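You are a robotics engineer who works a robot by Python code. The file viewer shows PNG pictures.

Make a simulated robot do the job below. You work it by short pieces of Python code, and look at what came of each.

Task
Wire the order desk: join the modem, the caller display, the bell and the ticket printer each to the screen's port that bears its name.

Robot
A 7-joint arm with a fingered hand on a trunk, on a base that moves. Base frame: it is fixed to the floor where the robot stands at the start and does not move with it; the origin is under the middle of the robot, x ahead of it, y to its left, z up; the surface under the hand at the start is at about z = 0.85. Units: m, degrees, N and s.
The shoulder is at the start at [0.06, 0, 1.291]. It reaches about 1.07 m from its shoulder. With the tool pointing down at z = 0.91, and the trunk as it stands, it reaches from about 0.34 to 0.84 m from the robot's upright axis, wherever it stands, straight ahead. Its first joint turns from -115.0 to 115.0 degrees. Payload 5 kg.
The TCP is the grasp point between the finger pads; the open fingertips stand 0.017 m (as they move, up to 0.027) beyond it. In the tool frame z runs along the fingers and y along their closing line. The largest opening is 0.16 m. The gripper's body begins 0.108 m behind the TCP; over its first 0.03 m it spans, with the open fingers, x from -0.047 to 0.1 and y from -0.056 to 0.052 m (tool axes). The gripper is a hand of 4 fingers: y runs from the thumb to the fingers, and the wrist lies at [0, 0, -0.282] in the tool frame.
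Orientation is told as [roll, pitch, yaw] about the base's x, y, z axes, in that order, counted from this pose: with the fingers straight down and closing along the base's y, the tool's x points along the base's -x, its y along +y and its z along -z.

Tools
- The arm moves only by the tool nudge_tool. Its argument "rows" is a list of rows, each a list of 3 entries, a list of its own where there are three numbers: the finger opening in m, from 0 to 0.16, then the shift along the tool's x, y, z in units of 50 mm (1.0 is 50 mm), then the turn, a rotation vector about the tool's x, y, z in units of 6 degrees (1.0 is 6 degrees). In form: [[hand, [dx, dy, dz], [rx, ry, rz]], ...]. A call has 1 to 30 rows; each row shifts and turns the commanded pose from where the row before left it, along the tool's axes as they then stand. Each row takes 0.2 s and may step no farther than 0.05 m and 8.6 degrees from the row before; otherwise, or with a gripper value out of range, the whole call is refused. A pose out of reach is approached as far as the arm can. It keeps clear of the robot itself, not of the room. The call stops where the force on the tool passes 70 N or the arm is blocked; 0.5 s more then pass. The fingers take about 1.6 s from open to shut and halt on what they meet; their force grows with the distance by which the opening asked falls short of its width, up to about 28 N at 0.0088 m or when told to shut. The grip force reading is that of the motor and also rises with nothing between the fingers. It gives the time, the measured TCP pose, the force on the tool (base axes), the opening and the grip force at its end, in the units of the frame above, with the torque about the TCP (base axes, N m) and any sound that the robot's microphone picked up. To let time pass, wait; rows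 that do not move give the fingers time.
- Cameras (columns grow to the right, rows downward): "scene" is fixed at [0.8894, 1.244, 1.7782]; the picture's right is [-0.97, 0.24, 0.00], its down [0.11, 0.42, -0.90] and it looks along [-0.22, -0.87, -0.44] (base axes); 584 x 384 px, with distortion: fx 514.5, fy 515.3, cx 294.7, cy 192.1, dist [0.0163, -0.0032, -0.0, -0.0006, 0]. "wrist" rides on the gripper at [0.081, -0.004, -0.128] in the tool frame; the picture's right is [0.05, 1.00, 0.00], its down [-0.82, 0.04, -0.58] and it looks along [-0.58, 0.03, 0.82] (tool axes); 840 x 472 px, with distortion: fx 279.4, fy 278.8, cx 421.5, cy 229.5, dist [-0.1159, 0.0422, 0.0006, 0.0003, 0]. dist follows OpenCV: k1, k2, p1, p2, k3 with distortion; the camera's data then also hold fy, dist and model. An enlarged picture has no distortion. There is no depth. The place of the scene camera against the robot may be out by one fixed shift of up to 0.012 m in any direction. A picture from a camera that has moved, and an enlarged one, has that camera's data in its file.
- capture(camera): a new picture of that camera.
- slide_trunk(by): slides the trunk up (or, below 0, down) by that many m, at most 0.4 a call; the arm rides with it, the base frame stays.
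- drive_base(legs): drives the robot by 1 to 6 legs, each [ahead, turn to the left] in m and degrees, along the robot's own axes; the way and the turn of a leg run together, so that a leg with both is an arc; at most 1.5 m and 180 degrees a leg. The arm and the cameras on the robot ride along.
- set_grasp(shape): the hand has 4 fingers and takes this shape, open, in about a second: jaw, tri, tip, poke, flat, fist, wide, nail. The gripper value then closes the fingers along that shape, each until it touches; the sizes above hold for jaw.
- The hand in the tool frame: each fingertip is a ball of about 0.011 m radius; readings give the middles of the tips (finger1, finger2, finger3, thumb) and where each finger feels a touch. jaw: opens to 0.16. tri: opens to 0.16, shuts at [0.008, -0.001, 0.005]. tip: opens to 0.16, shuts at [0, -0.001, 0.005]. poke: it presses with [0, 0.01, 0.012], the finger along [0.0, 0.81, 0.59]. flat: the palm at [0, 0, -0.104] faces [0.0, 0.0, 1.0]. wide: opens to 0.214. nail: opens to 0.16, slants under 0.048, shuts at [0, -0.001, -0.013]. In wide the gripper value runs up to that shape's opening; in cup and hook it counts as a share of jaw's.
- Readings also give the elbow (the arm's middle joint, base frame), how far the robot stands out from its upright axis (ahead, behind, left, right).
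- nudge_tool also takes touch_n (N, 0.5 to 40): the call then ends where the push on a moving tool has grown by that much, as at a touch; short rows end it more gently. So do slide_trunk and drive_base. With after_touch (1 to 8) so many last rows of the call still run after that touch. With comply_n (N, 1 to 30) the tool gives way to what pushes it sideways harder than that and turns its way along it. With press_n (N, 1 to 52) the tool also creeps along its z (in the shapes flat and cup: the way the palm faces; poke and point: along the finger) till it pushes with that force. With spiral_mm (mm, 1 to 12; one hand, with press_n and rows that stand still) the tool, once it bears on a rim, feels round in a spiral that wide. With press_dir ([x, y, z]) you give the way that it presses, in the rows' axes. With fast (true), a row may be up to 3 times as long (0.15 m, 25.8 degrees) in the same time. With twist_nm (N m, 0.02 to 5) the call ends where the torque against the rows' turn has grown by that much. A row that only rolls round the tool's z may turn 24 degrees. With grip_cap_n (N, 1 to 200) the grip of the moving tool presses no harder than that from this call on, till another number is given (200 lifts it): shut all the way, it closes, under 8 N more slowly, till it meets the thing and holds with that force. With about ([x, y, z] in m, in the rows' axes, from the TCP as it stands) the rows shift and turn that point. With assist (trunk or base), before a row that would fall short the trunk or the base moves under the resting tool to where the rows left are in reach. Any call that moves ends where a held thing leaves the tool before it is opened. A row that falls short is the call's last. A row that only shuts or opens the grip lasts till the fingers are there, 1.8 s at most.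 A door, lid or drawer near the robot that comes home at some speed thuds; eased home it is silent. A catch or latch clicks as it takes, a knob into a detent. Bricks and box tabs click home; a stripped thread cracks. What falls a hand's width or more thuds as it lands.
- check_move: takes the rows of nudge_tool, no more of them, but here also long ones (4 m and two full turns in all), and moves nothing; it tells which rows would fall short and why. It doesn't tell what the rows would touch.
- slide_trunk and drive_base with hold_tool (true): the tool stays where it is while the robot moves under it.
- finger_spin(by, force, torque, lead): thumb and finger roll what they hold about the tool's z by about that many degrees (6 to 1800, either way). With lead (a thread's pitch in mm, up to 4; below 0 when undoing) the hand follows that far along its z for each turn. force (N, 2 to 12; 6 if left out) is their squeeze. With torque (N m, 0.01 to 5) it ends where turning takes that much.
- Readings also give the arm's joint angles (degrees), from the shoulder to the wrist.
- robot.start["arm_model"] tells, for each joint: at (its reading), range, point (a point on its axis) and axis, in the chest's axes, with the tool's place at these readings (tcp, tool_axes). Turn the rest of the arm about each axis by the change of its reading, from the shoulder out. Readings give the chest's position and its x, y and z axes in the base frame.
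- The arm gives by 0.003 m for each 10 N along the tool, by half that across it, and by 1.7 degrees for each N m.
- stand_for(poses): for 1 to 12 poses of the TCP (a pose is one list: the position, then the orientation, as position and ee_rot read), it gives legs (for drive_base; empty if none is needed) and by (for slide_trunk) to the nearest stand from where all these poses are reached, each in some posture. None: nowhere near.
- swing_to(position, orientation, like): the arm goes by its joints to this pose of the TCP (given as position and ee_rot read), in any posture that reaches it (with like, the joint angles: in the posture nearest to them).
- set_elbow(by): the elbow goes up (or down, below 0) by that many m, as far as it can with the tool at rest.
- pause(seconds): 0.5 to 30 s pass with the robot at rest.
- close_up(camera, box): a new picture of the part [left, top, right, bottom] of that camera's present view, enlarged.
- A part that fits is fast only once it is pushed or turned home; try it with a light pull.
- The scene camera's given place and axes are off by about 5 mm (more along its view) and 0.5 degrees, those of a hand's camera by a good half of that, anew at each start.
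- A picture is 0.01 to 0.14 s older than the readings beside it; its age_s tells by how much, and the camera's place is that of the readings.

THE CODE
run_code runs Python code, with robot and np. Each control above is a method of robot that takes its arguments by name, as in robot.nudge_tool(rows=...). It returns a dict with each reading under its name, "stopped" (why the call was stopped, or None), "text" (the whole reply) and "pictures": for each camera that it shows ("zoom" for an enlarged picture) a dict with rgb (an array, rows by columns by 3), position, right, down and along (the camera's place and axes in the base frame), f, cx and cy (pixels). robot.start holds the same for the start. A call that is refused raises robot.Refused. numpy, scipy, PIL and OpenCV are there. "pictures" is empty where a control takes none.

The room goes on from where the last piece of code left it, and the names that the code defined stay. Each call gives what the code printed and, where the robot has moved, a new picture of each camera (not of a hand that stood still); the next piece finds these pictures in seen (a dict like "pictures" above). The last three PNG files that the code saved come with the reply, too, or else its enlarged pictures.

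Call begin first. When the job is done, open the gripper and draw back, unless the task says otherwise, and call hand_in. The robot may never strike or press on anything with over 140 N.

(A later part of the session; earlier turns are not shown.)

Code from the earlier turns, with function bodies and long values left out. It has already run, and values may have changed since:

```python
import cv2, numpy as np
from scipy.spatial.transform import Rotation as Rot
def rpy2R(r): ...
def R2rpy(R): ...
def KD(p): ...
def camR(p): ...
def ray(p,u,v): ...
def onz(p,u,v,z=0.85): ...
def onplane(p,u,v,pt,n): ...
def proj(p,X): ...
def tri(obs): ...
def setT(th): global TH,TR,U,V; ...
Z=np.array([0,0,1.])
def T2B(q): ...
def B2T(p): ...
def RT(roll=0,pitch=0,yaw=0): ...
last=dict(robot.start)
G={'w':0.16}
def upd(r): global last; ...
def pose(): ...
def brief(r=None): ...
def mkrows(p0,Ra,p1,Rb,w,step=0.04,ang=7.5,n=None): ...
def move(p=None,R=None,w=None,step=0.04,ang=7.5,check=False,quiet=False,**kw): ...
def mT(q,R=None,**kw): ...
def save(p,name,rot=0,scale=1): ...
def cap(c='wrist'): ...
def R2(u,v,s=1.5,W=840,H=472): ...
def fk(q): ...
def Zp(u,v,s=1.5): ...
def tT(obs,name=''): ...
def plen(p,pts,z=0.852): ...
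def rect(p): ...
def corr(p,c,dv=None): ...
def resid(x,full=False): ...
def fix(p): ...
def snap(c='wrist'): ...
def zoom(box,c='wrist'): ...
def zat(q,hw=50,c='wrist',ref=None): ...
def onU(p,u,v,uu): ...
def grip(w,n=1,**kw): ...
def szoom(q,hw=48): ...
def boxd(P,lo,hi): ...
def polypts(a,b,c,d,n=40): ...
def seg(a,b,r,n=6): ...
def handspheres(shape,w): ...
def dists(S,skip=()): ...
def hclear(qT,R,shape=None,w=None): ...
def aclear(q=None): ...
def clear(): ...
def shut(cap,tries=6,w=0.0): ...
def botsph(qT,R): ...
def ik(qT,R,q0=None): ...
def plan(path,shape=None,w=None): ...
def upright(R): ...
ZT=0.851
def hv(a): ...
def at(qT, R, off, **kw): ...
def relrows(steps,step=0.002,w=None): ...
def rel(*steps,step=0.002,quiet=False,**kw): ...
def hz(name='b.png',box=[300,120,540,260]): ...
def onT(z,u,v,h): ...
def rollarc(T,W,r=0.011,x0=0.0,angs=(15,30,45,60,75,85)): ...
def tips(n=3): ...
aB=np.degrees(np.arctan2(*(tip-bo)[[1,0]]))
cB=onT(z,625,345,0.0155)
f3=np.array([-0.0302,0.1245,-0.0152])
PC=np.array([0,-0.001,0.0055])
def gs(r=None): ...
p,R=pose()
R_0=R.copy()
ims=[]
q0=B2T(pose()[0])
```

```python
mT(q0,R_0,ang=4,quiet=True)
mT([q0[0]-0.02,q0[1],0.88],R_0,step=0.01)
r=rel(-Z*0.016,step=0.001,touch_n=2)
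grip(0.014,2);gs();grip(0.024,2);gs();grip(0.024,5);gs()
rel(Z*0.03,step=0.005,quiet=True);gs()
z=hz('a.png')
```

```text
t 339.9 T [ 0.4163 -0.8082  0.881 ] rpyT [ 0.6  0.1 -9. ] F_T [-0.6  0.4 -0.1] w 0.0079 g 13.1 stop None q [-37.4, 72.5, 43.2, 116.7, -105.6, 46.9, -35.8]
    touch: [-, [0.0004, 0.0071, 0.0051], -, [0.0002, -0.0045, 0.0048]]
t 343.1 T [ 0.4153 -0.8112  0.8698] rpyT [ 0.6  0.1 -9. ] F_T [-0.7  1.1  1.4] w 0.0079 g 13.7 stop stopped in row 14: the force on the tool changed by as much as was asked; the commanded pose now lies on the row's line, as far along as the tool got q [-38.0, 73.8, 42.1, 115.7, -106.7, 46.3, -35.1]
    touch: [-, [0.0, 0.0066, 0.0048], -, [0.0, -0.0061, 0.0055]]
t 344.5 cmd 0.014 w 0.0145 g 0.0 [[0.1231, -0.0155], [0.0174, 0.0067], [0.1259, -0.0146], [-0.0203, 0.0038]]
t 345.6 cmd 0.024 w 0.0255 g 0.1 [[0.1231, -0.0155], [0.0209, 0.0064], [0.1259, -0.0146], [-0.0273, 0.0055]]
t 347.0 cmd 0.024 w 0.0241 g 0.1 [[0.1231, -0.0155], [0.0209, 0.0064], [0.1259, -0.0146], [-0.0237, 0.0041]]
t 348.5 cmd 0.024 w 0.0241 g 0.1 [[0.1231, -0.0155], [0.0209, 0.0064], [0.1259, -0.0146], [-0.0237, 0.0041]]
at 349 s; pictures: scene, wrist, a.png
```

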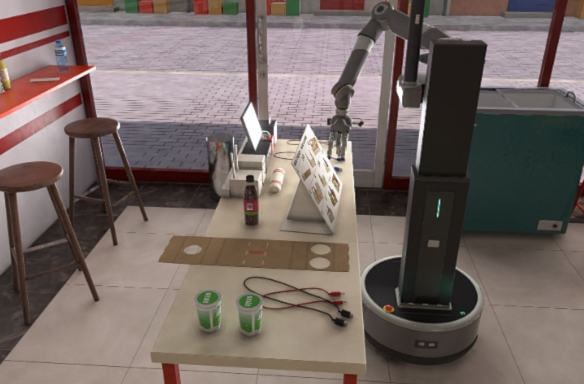

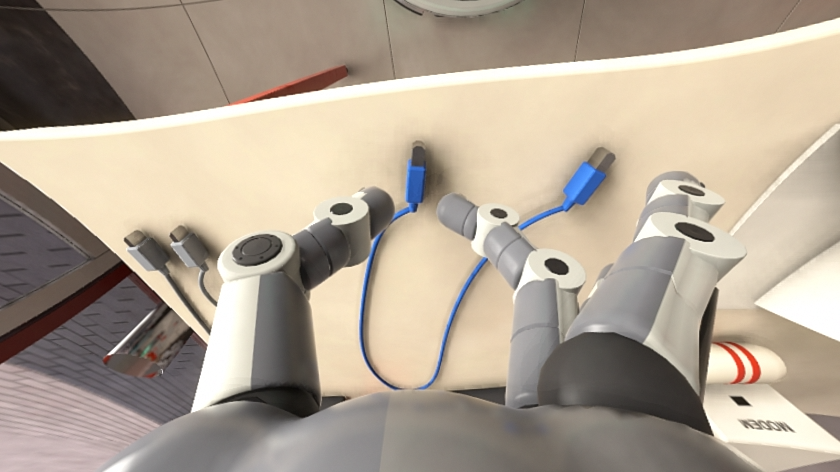

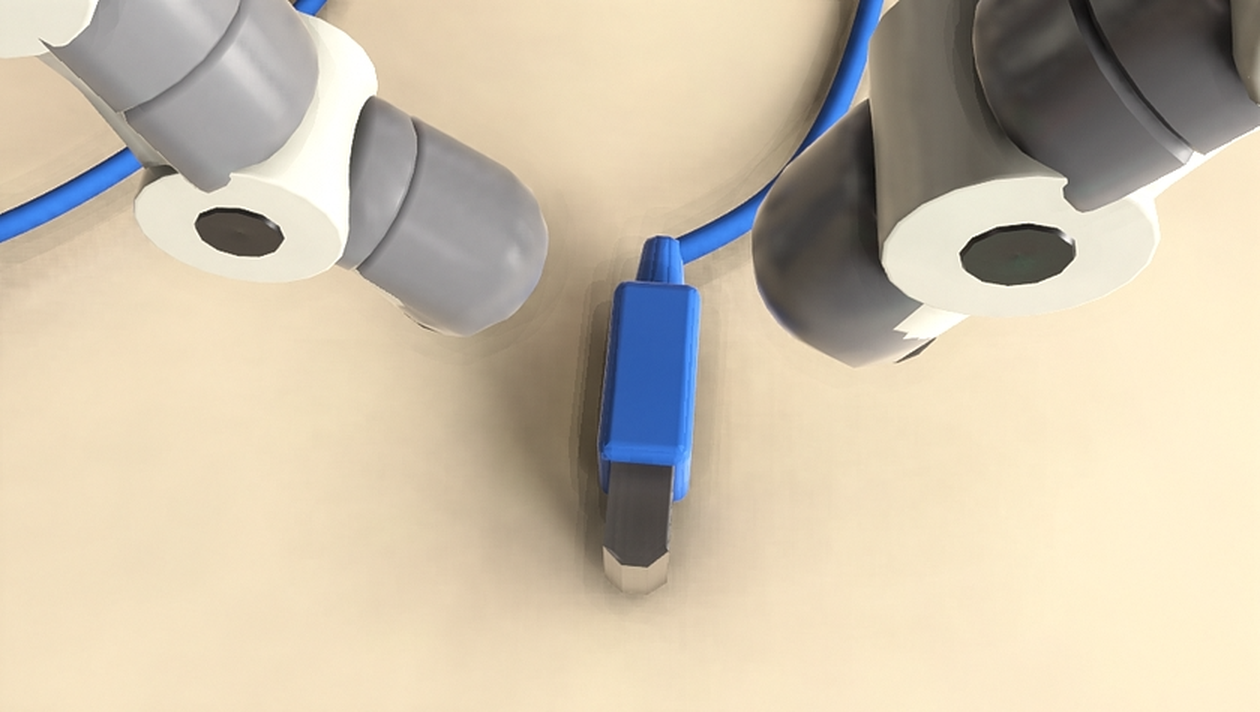

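```python
cB=onT(z,652,366,0.0155);tip=onT(z,636,564,0.0125);bo=onT(z,662,243,0.0085);aB=np.degrees(np.arctan2(*(tip-bo)[[1,0]]));ax,ny=hv(aB);cB[2]=ZT;print(cB,aB)
grip(0.013,2)
R=RT(-15,0,0)
mT([0.39,-0.93,0.95],R,quiet=True)
at(cB-ny*0.000+[0,0,0.033],R,f3,step=0.02)
r=rel(-Z*0.012,step=0.001,touch_n=1.5);print(B2T(pose()[0]+pose()[1]@f3))
dn=[float(x) for x in pose()[1].T@(-Z)]
ims=[np.rot90(zoom([520,190,680,290])['rgb'],2)]
for i in range(5):
    rel(-ny*0.0045,step=0.0008,press_n=3,press_dir=dn);print(B2T(pose()[0]+pose()[1]@tips()[2]))
    ims.append(np.rot90(zoom([520,190,680,290])['rgb'],2))
save(np.vstack([np.hstack(ims[i:i+2]) for i in(0,2,4)]),'a.png',0,0.8)
```

```text
[ 0.4144 -0.8091  0.851 ] 169.14270737247028
t 352.2 T [ 0.3835 -0.9327  0.9027] rpyT [-15.3   0.   -0.2] F_T [ 0.3  0.4 -0.4] w 0.0144 g 0.0 stop None q [-37.5, 64.0, 34.6, 120.7, -116.6, 51.3, -39.0]
t 355.0 T [ 0.3857 -0.9329  0.894 ] rpyT [-15.1   0.1   0. ] F_T [1.3 0.1 0.6] w 0.0144 g 0.1 stop stopped in row 12: the force on the tool changed by as much as was asked; the commanded pose now lies on the row's line, as far along as the tool got q [-37.9, 65.3, 34.0, 119.5, -116.7, 50.8, -39.1]
[ 0.4158 -0.8087  0.8762]
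t 356.7 T [ 0.386  -0.9287  0.892 ] rpyT [-14.5  -0.1   0.1] F_T [-0.9 -0.6  2.3] w 0.0144 g 0.1 stop None q [-37.8, 65.4, 34.3, 119.7, -116.7, 50.5, -38.8]
    touch: [-, -, [-0.0302, 0.1241, -0.0045], -]
[ 0.4159 -0.8059  0.8734]
t 358.9 T [ 0.3854 -0.9222  0.8932] rpyT [-14.1   0.    0.3] F_T [0.1 1.5 2.9] w 0.0144 g 0.0 stop None q [-38.0, 65.6, 34.5, 119.9, -116.7, 50.4, -38.6]
    touch: [-, -, [-0.0292, 0.12, -0.0036], -]
[ 0.4147 -0.8028  0.8745]
t 360.6 T [ 0.3863 -0.9198  0.8906] rpyT [-15.1   0.2   0.1] F_T [ 0.4 -0.6  0.2] w 0.0144 g 0.1 stop None q [-39.3, 65.9, 34.2, 119.8, -117.4, 51.7, -37.3]
[ 0.4158 -0.7976  0.8718]
t 362.1 T [ 0.3886 -0.9152  0.8846] rpyT [-15.1   0.2   0.1] F_T [-0.7 -0.4  0. ] w 0.0144 g 0.1 stop None q [-40.0, 66.8, 34.0, 119.4, -118.1, 52.0, -36.5]
[ 0.4175 -0.7931  0.8647]
t 363.6 T [ 0.3882 -0.9116  0.8787] rpyT [-15.1   0.2   0. ] F_T [-0.5 -0.1 -0.3] w 0.0144 g 0.1 stop None q [-40.7, 67.5, 33.8, 119.0, -118.6, 52.2, -35.7]
[ 0.4173 -0.7895  0.8588]
at 364 s; pictures: scene, wrist, a.png
```

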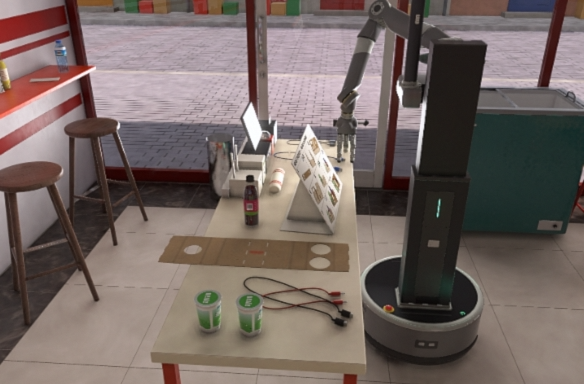

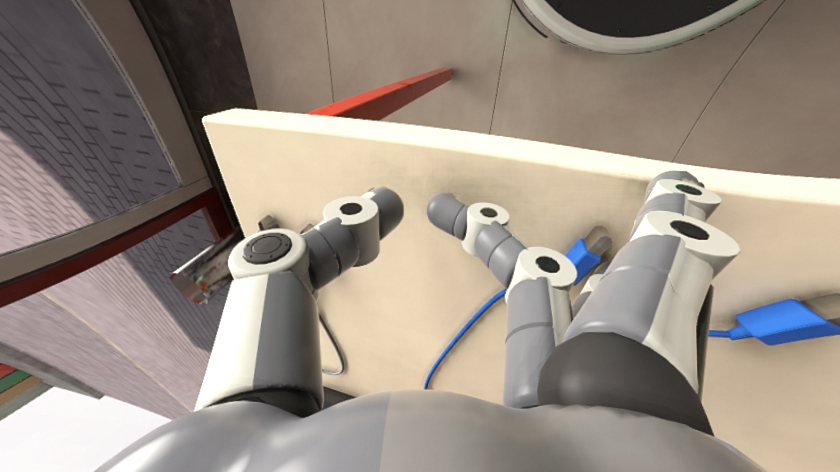

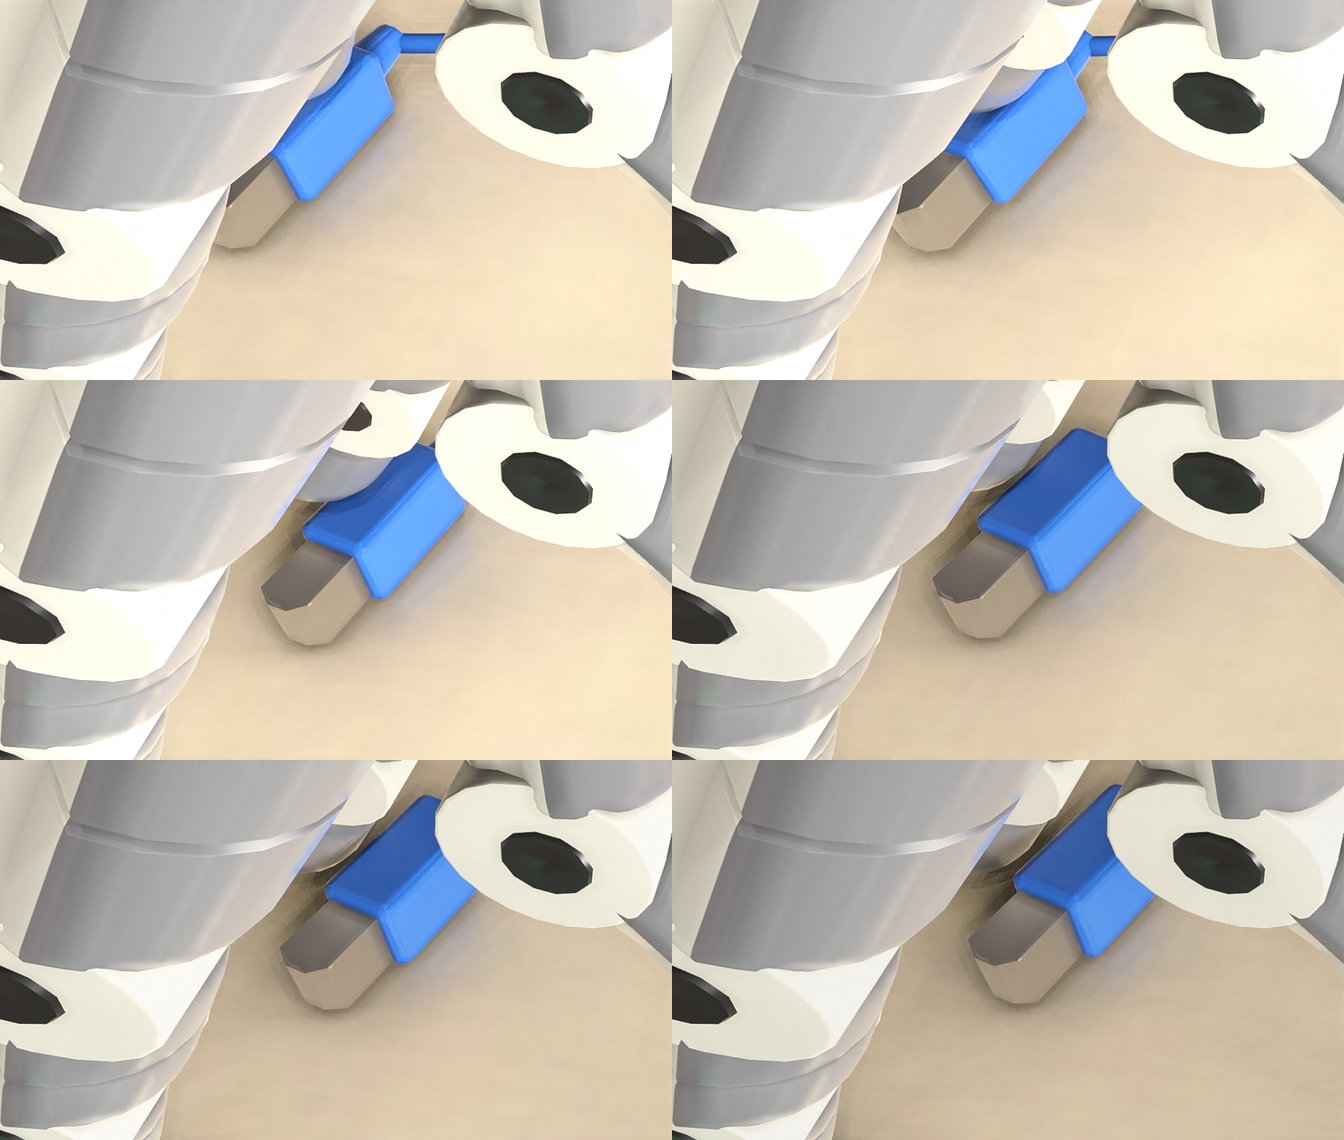

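```python
rel(Z*0.003+np.array([0,0.008,0]),quiet=True)
r=rel(-Z*0.008,step=0.001,touch_n=2)
for i in range(3):
    r=rel([0,0.005,0],step=0.001,press_n=6,press_dir=dn);print(tips()[2])
r=upd(robot.pause(seconds=1));print(B2T(r['mean force']))
rel(Z*0.03,step=0.005)
```

```text
t 366.8 T [ 0.3877 -0.9033  0.8782] rpyT [-14.6   0.1   0. ] F_T [-0.5 -0.3  1.1] w 0.0144 g 0.2 stop stopped in row 7: the force on the tool changed by as much as was asked; the commanded pose now lies on the row's line, as far along as the tool got q [-41.1, 67.8, 34.0, 119.3, -118.8, 52.2, -34.9]
    touch: [-, -, [-0.0311, 0.1249, -0.004], -]
t 368.3 T [ 0.3867 -0.8975  0.8767] rpyT [-14.4   0.3  -0.2] F_T [ 0.1 -1.1  4.1] w 0.0144 g 0.0 stop None q [-41.5, 68.2, 34.2, 119.2, -118.6, 52.3, -34.6]
    touch: [[0.0303, 0.1266, -0.0056], -, [-0.0301, 0.1258, -0.0065], -]
[-0.0299  0.1244 -0.0146]
t 369.8 T [ 0.3881 -0.8917  0.8751] rpyT [-13.9   0.5  -0. ] F_T [ 0.7 -0.5  6.5] w 0.0144 g 0.0 stop None q [-41.8, 68.6, 34.3, 119.1, -118.3, 52.2, -34.6]
    touch: [[0.0303, 0.1263, -0.006], -, [-0.0302, 0.1271, -0.0065], -]
[-0.0295  0.1251 -0.0152]
t 371.3 T [ 0.3856 -0.8878  0.8752] rpyT [-14.3   0.4  -0.1] F_T [ 0.9 -1.4  4.1] w 0.0144 g 0.3 stop None q [-42.3, 68.5, 34.5, 119.4, -118.3, 52.7, -34.1]
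    touch: [[0.03, 0.126, -0.005], -, [-0.0303, 0.1285, -0.0062], -]
[-0.0301  0.1261 -0.0157]
[ 0.2623 -0.3448  3.12  ]
t 373.8 T [ 0.387  -0.8881  0.9053] rpyT [-15.1   0.1   0. ] F_T [-0.2 -0.1  0.1] w 0.0144 g 0.1 stop None q [-42.1, 64.5, 35.9, 122.0, -116.3, 53.5, -34.7]
at 374 s; pictures: scene, wrist
```

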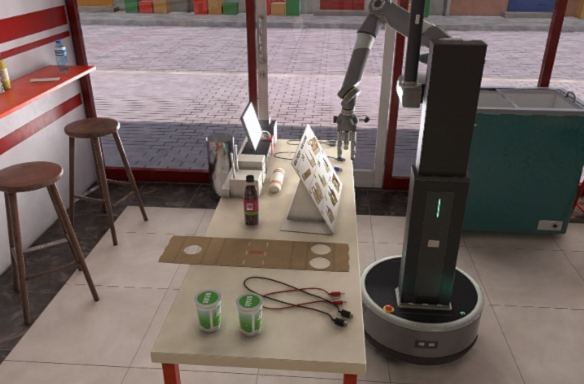

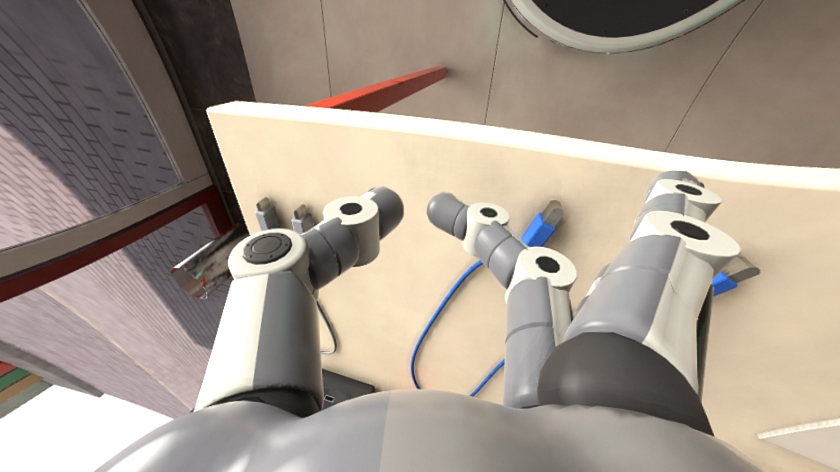

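```python
ZT=0.8503
mT([0.415,-0.81,0.93],RT(3,0,aB-180),w=0.045,quiet=True);grip(0.045,2)
z=hz('c.png')
```

```text
at 375 s; pictures: scene, wrist, c.png
```

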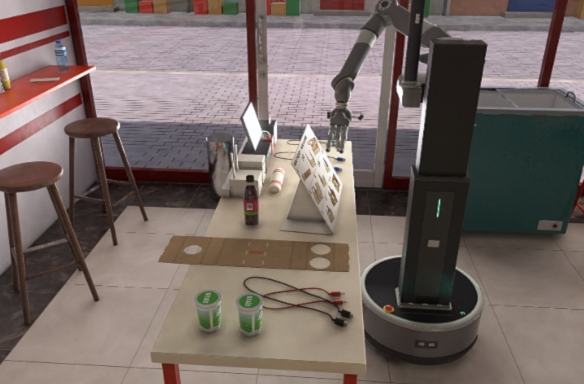

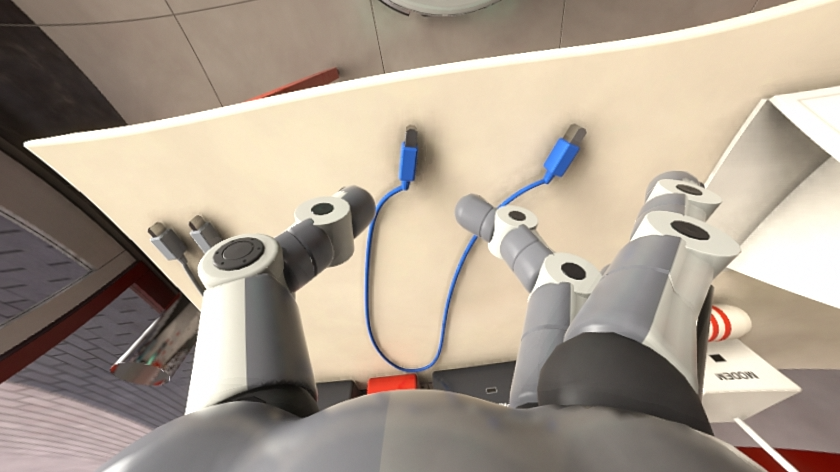

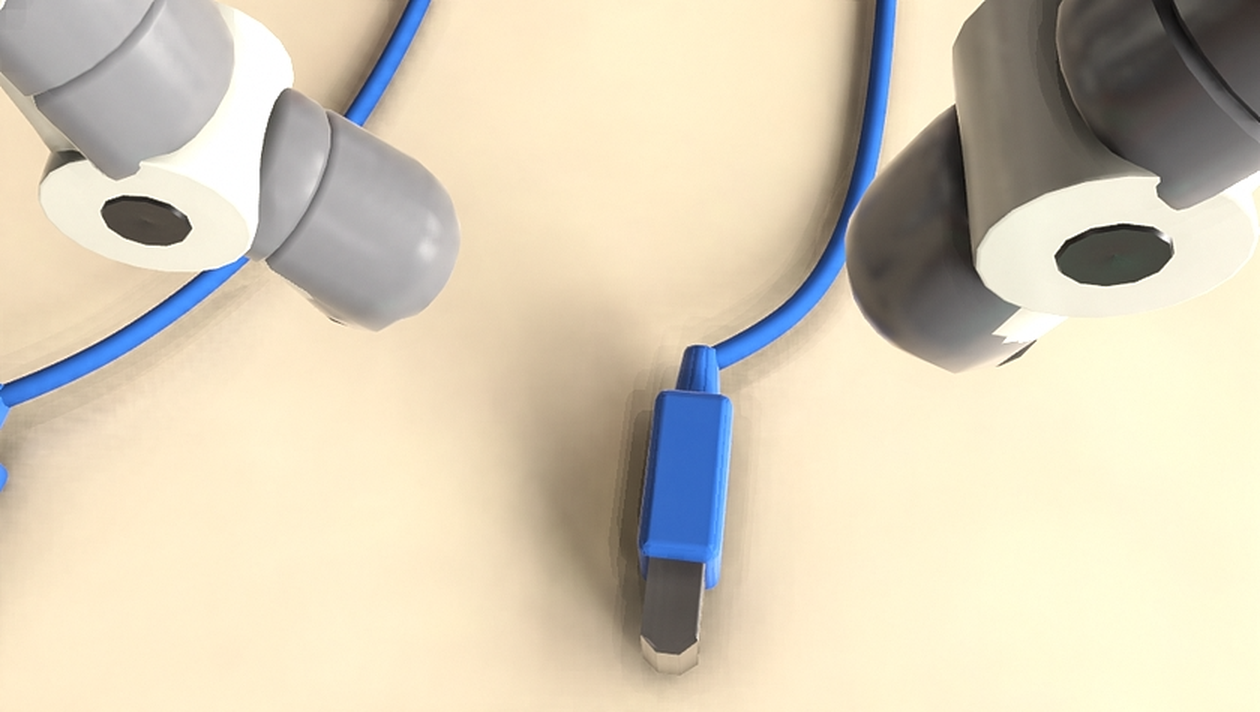

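```python
cB=onT(z,688,467,0.0155);tip=onT(z,667,652,0.0125);bo=onT(z,701,352,0.0085);aB=np.degrees(np.arctan2(*(tip-bo)[[1,0]]));ax,ny=hv(aB);cB[2]=ZT;print(cB,aB)
R=RT(3,0,aB-180);th=np.array([0,-0.0355,0.004]);d=-ny
at(cB-ax*0.003-d*0.019+[0,0,0.03],R,th,step=0.02)
at(cB-ax*0.003-d*0.019+[0,0,0.0175],R,th,step=0.004,touch_n=2)
ims=[]
for s in [(0.008,0.003),(0.005,0.003),(0.005,0.002),(0.005,0.001),(0.005,0.0),(0.005,0.0)]:
    rel(d*s[0]+Z*s[1],quiet=True);ims.append(np.rot90(zoom([320,160,460,250])['rgb'],2))
save(np.vstack([np.hstack(ims[i:i+2]) for i in(0,2,4)]),'a.png',0,0.8)
```

```text
[ 0.415  -0.8114  0.8503] 164.62567635485652
t 376.5 T [ 0.4216 -0.798   0.8864] rpyT [  3.3   0.  -15.6] F_T [-0.3 -0.5  0.3] w 0.0454 g 0.0 stop None q [-36.3, 72.7, 44.6, 116.9, -103.9, 45.5, -30.3]
t 377.8 T [ 0.421  -0.7956  0.874 ] rpyT [  3.   -0.1 -15.2] F_T [ 0.1 -0.3  1.1] w 0.0454 g 0.0 stop None q [-37.4, 74.0, 43.5, 116.0, -105.4, 45.0, -29.2]
at 384 s; pictures: scene, wrist, a.png
```

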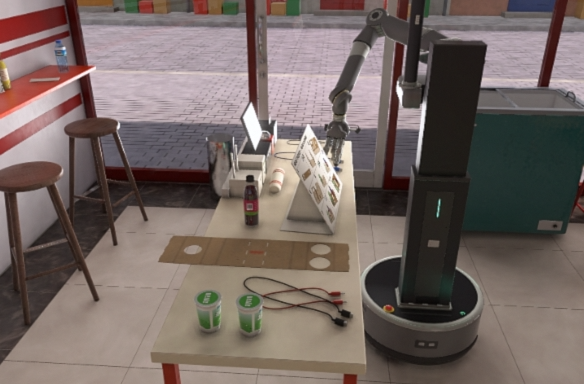

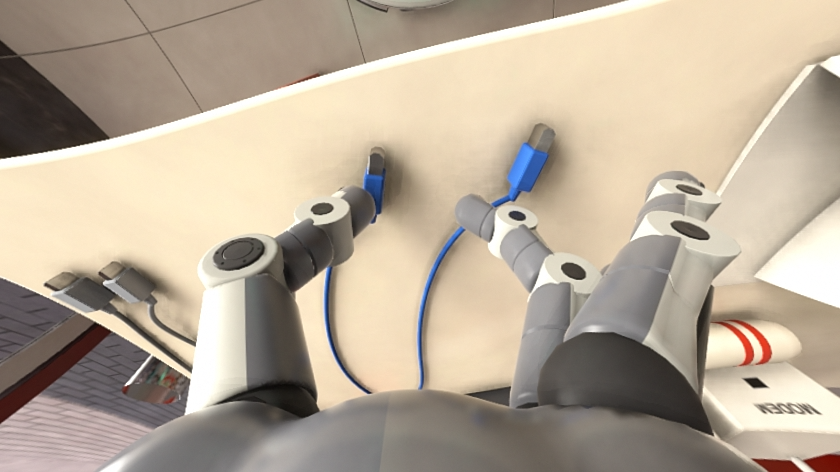

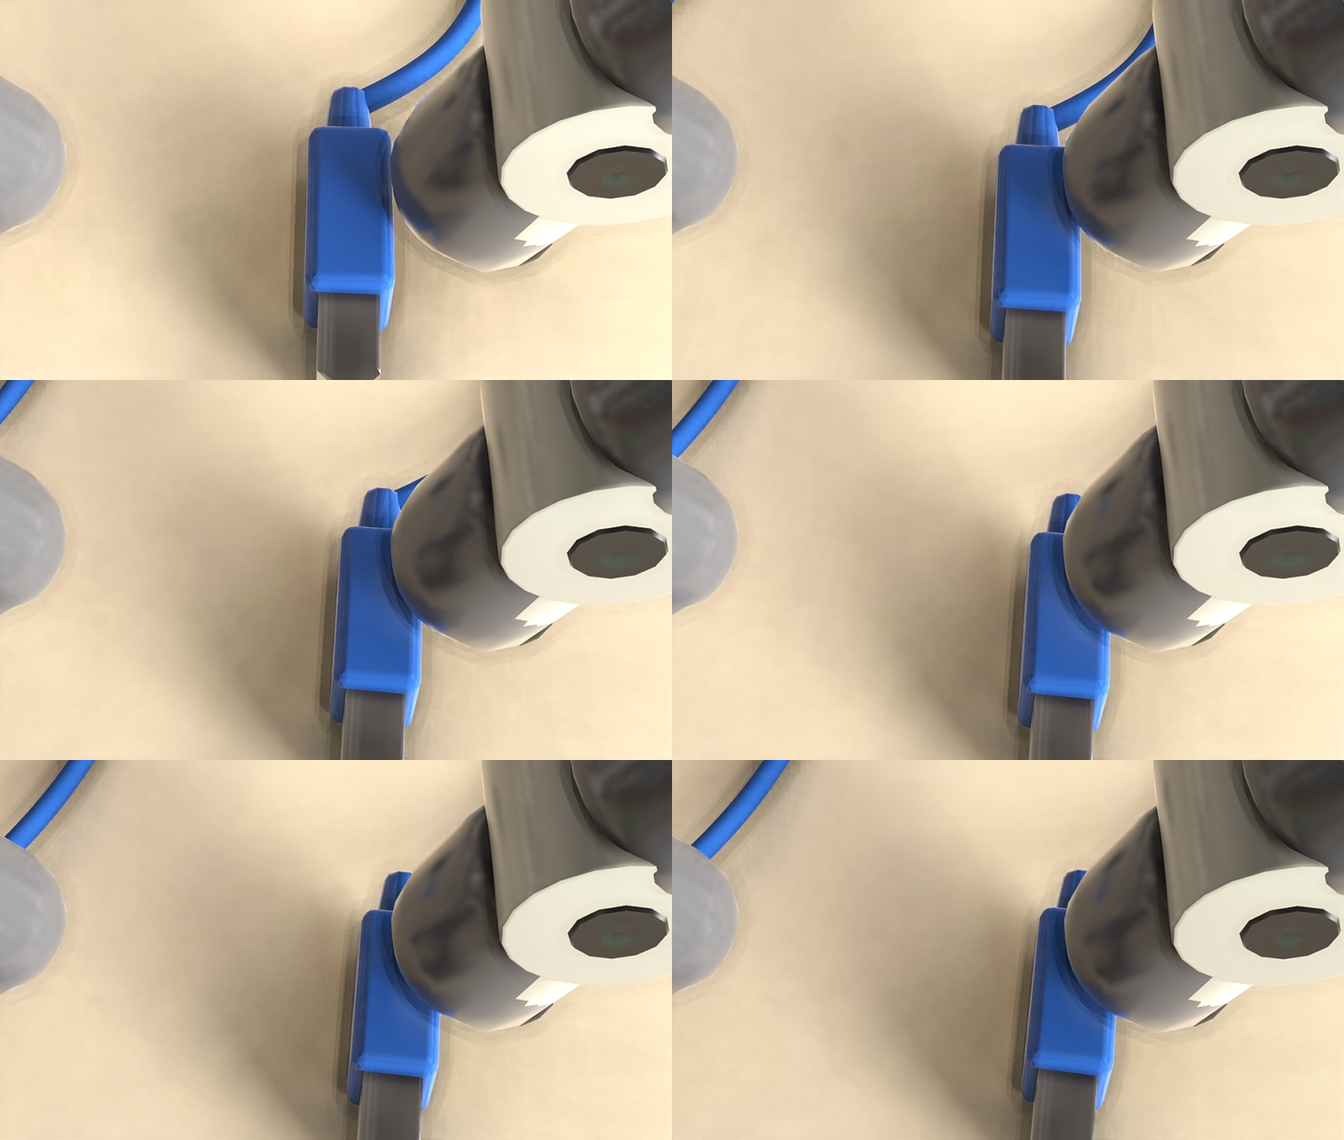

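```python
rel(-d*0.008,quiet=True)
r=rel(-Z*0.014,step=0.001,touch_n=1.5)
z=hz('c.png')
```

```text
t 388.9 T [ 0.4279 -0.773   0.871 ] rpyT [  3.1   0.  -15.2] F_T [0.5 0.8 1.3] w 0.0444 g 0.2 stop stopped in row 14: the force on the tool changed by as much as was asked; the commanded pose now lies on the row's line, as far along as the tool got q [-40.1, 74.8, 44.2, 115.5, -106.2, 46.1, -26.6]
    touch: [-, -, -, [-0.0007, -0.0393, 0.0183]]
at 389 s; pictures: scene, wrist, c.png
```

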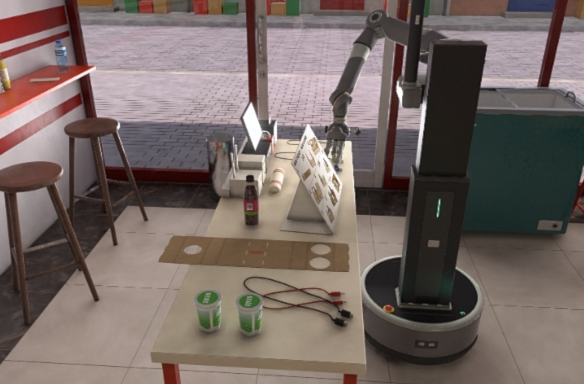

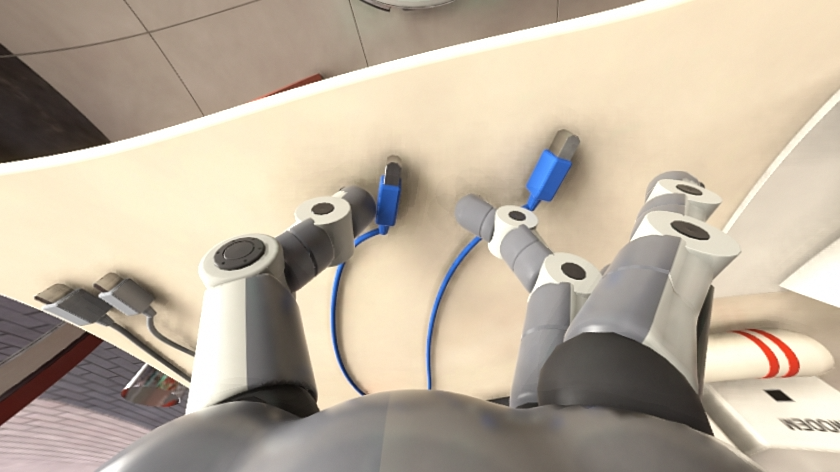

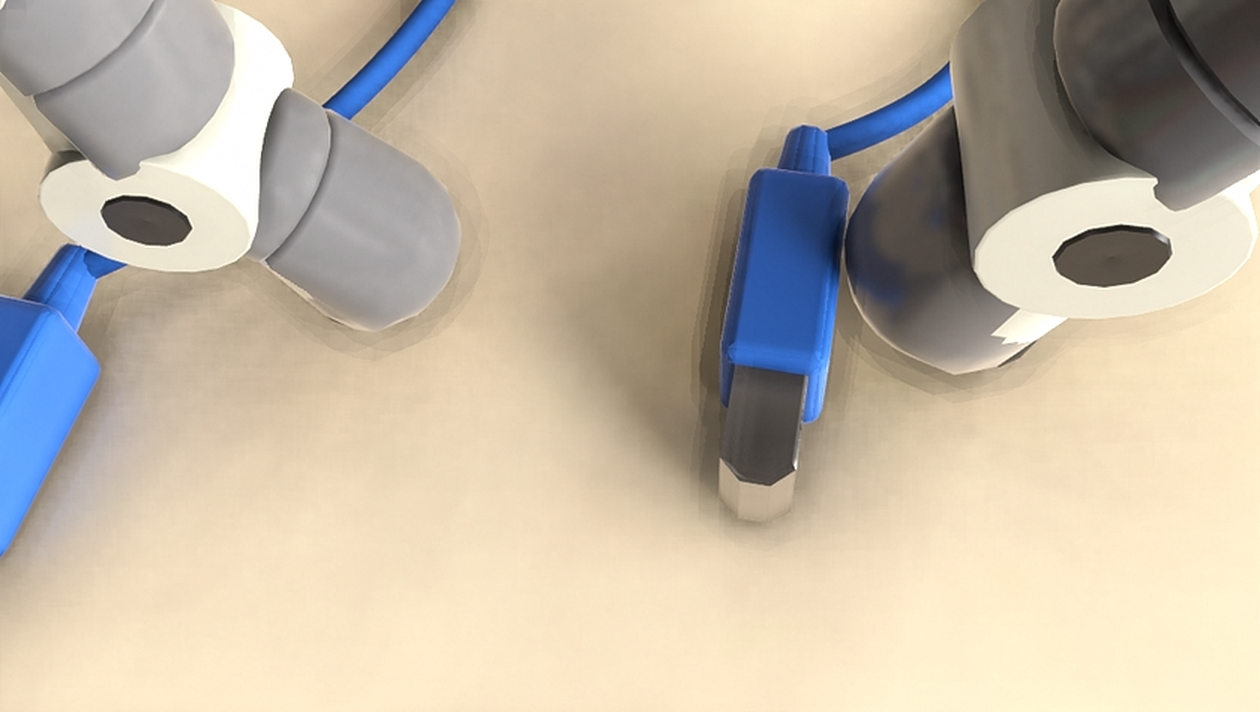

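```python
ims=[]
rel(d*0.0015,quiet=True)
for s in [(0.0044,0.0045),(0.0056,0.0035),(0.0065,0.0022),(0.007,0.0007),(0.005,-0.0005),(0.005,-0.001)]:
    rel(d*s[0]+Z*s[1],quiet=True);ims.append(np.rot90(zoom([320,160,460,250])['rgb'],2))
save(np.vstack([np.hstack(ims[i:i+2]) for i in(0,2,4)]),'a.png',0,0.8)
```

```text
at 396 s; pictures: scene, wrist, a.png
```

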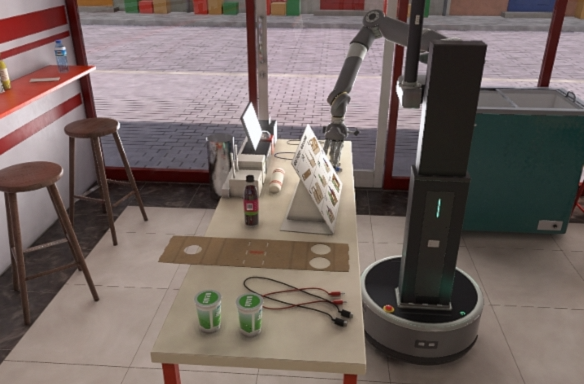

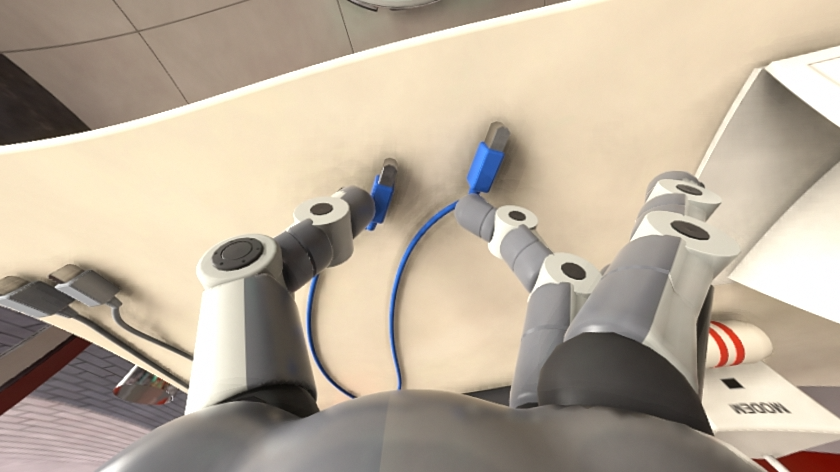

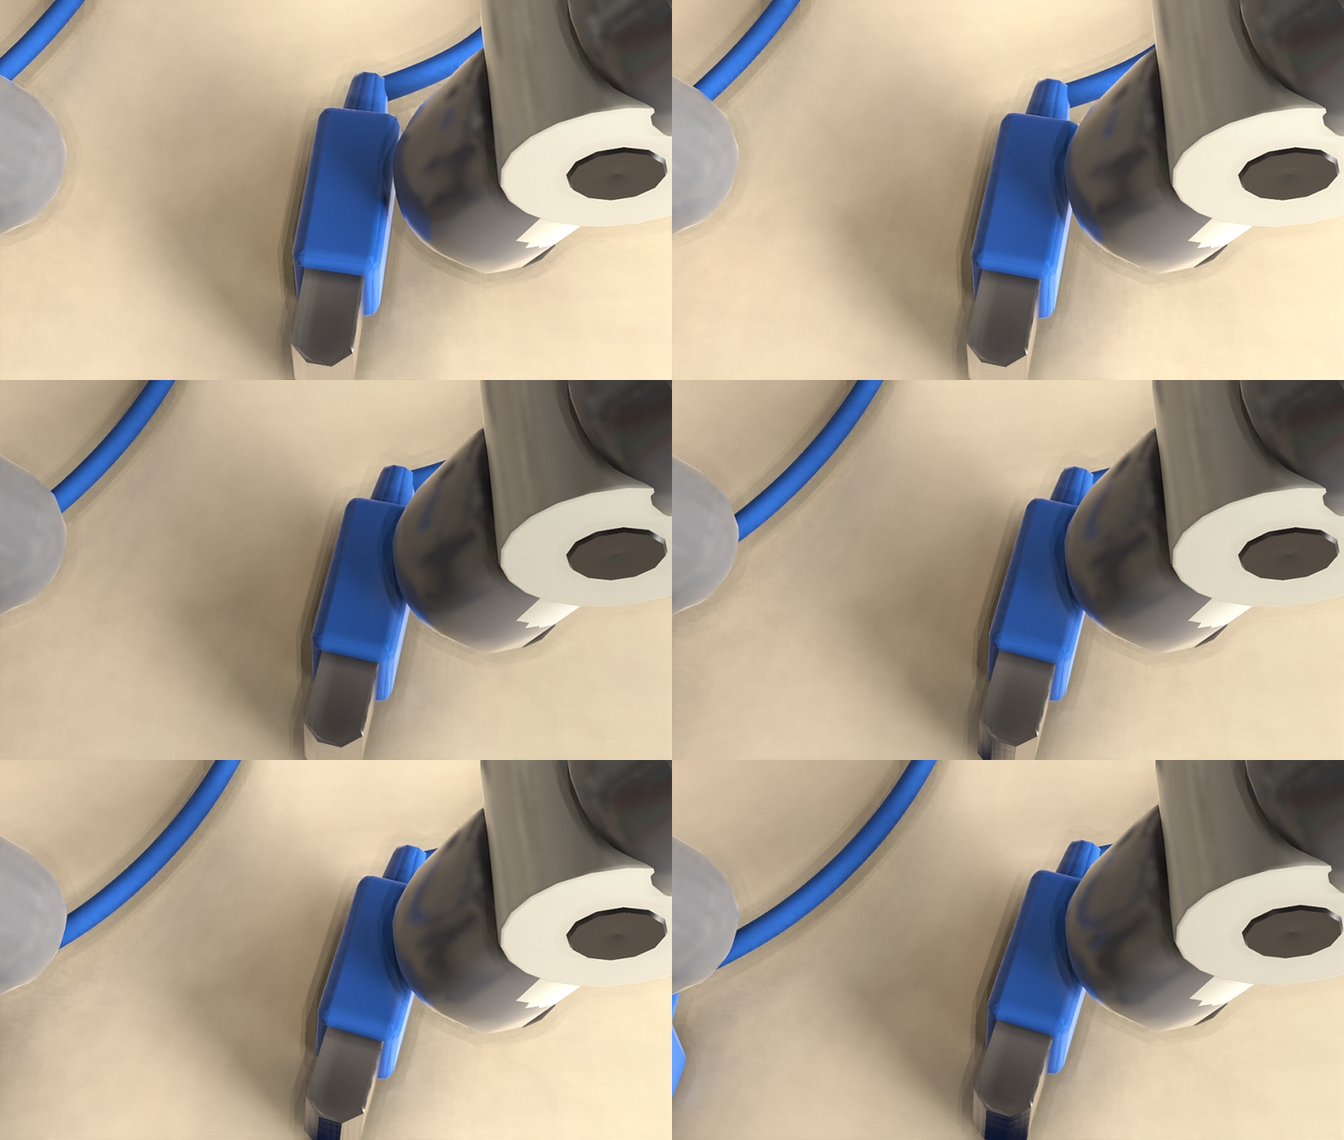

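```python
rel(-d*0.006,Z*0.03,step=0.005,quiet=True)
mT([0.45,-0.765,0.915],RT(0,0,-20),w=0.026,quiet=True)
z=hz('c.png')
```

```text
at 398 s; pictures: scene, wrist, c.png
```

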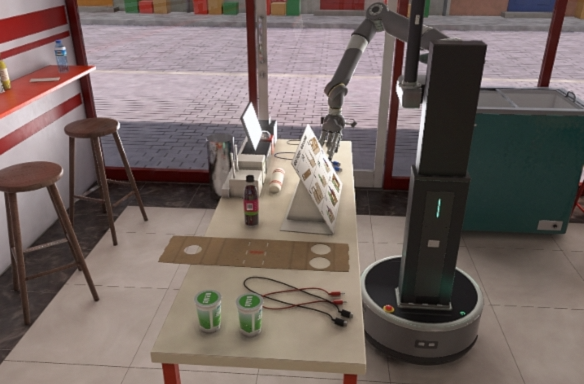

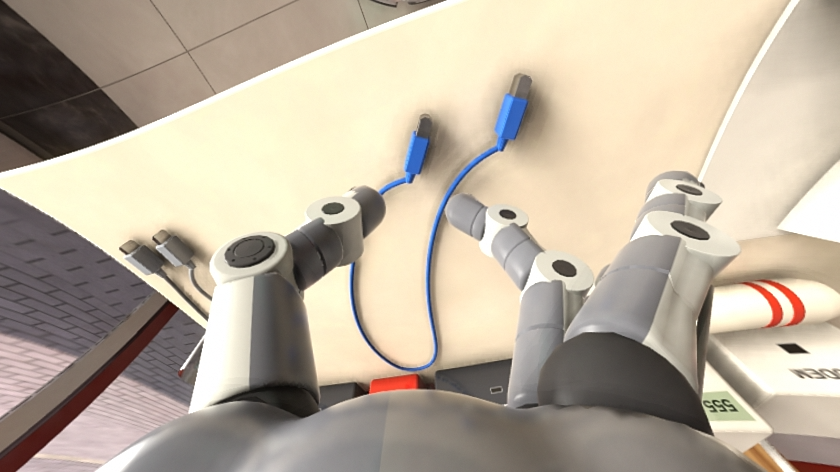

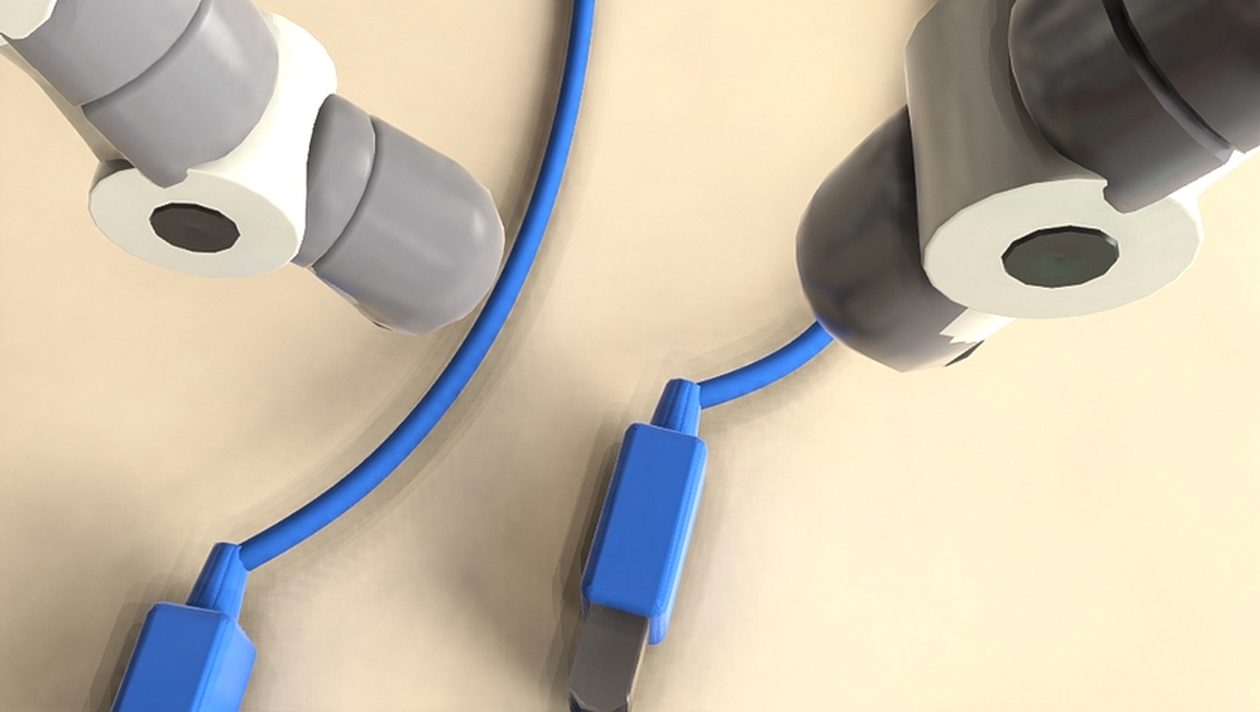

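```python
cB=onT(z,644,512,0.0155);tip=onT(z,598,706,0.0125);bo=onT(z,683,386,0.0085);aB=np.degrees(np.arctan2(*(tip-bo)[[1,0]]));ax,ny=hv(aB);cB[2]=ZT;print(cB,aB)
R=RT(0,0,aB-180)
at(cB+[0,0,0.03],R,PC,step=0.02,quiet=True)
r=rel(-Z*0.022,step=0.001,touch_n=1.5)
for w in[0.016,0.012,0.009,0.006,0.003]:
    grip(w,4);gs()
hz('a.png')
```

```text
[ 0.433  -0.7603  0.8503] 148.37521844294804
t 403.6 T [ 0.4348 -0.7614  0.8689] rpyT [ -0.4   0.  -31.5] F_T [-0.1 -0.3  1.1] w 0.0256 g 0.1 stop stopped in row 19: the force on the tool changed by as much as was asked; the commanded pose now lies on the row's line, as far along as the tool got q [-44.0, 75.4, 44.4, 114.0, -107.3, 50.2, -8.5]
    touch: [-, -, -, [-0.0008, -0.0281, 0.0187]]
t 405.3 cmd 0.016 w 0.0145 g 1.6 [[0.1038, 0.0013], [0.014, 0.0044], [0.0997, 0.0012], [-0.0182, 0.003]]
t 406.6 cmd 0.012 w 0.0116 g 2.2 [[0.099, 0.0021], [0.0145, 0.0059], [0.1, 0.0026], [-0.0178, 0.0036]]
t 407.9 cmd 0.009 w 0.0105 g 6.7 [[0.0965, 0.0037], [0.0145, 0.0055], [0.0959, 0.0045], [-0.0166, 0.0043]]
t 408.8 cmd 0.006 w 0.01 g 13.8 [[0.0941, 0.0053], [0.0127, 0.0056], [0.0945, 0.0046], [-0.0159, 0.0039]]
t 409.8 cmd 0.003 w 0.0099 g 27.6 [[0.0948, 0.0039], [0.0127, 0.0056], [0.0945, 0.0046], [-0.0161, 0.0022]]
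at 410 s; pictures: scene, wrist, a.png
```

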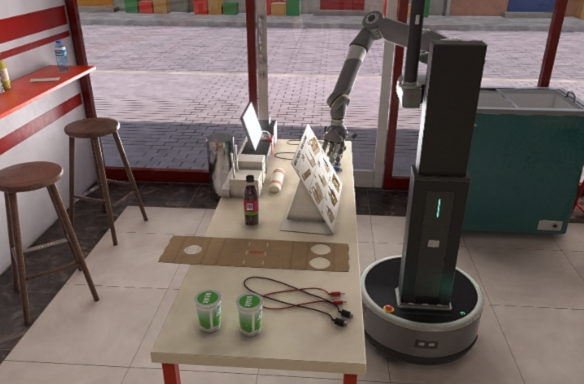

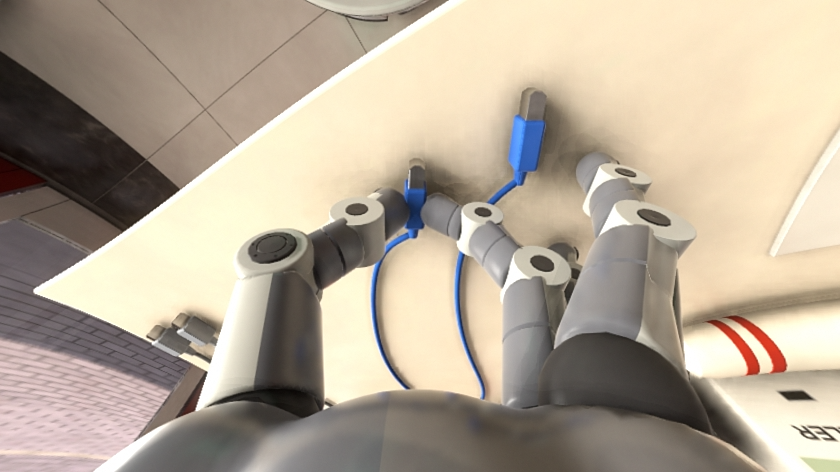

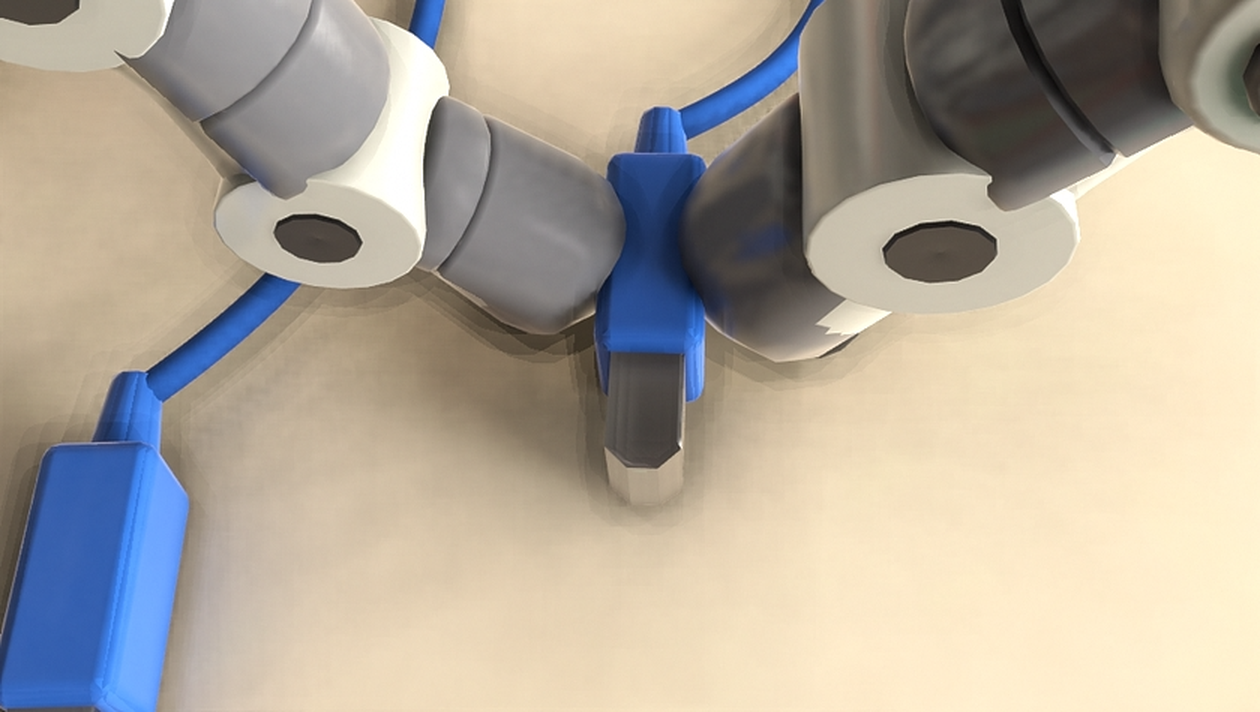

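```python
grip(0.006,2)
rel(Z*0.012,step=0.004,quiet=True)
mT([0.40,-0.83,0.885],RT(0,0,-25),step=0.01,quiet=True)
mT([0.335,-0.86,0.885],RT(0,0,-20),step=0.01)
A=snap();save(A,'a.png',2,1.5)
```

```text
t 415.7 T [ 0.336  -0.8599  0.8858] rpyT [  0.1  -0.1 -20. ] F_T [ 0.3 -0.4  0.2] w 0.0088 g 9.8 stop None q [-28.9, 66.7, 37.8, 127.5, -113.5, 40.8, -19.3]
    touch: [-, [0.0, 0.0048, 0.0053], -, [-0.0002, -0.0068, 0.0038]]
at 416 s; pictures: scene, wrist, a.png
```

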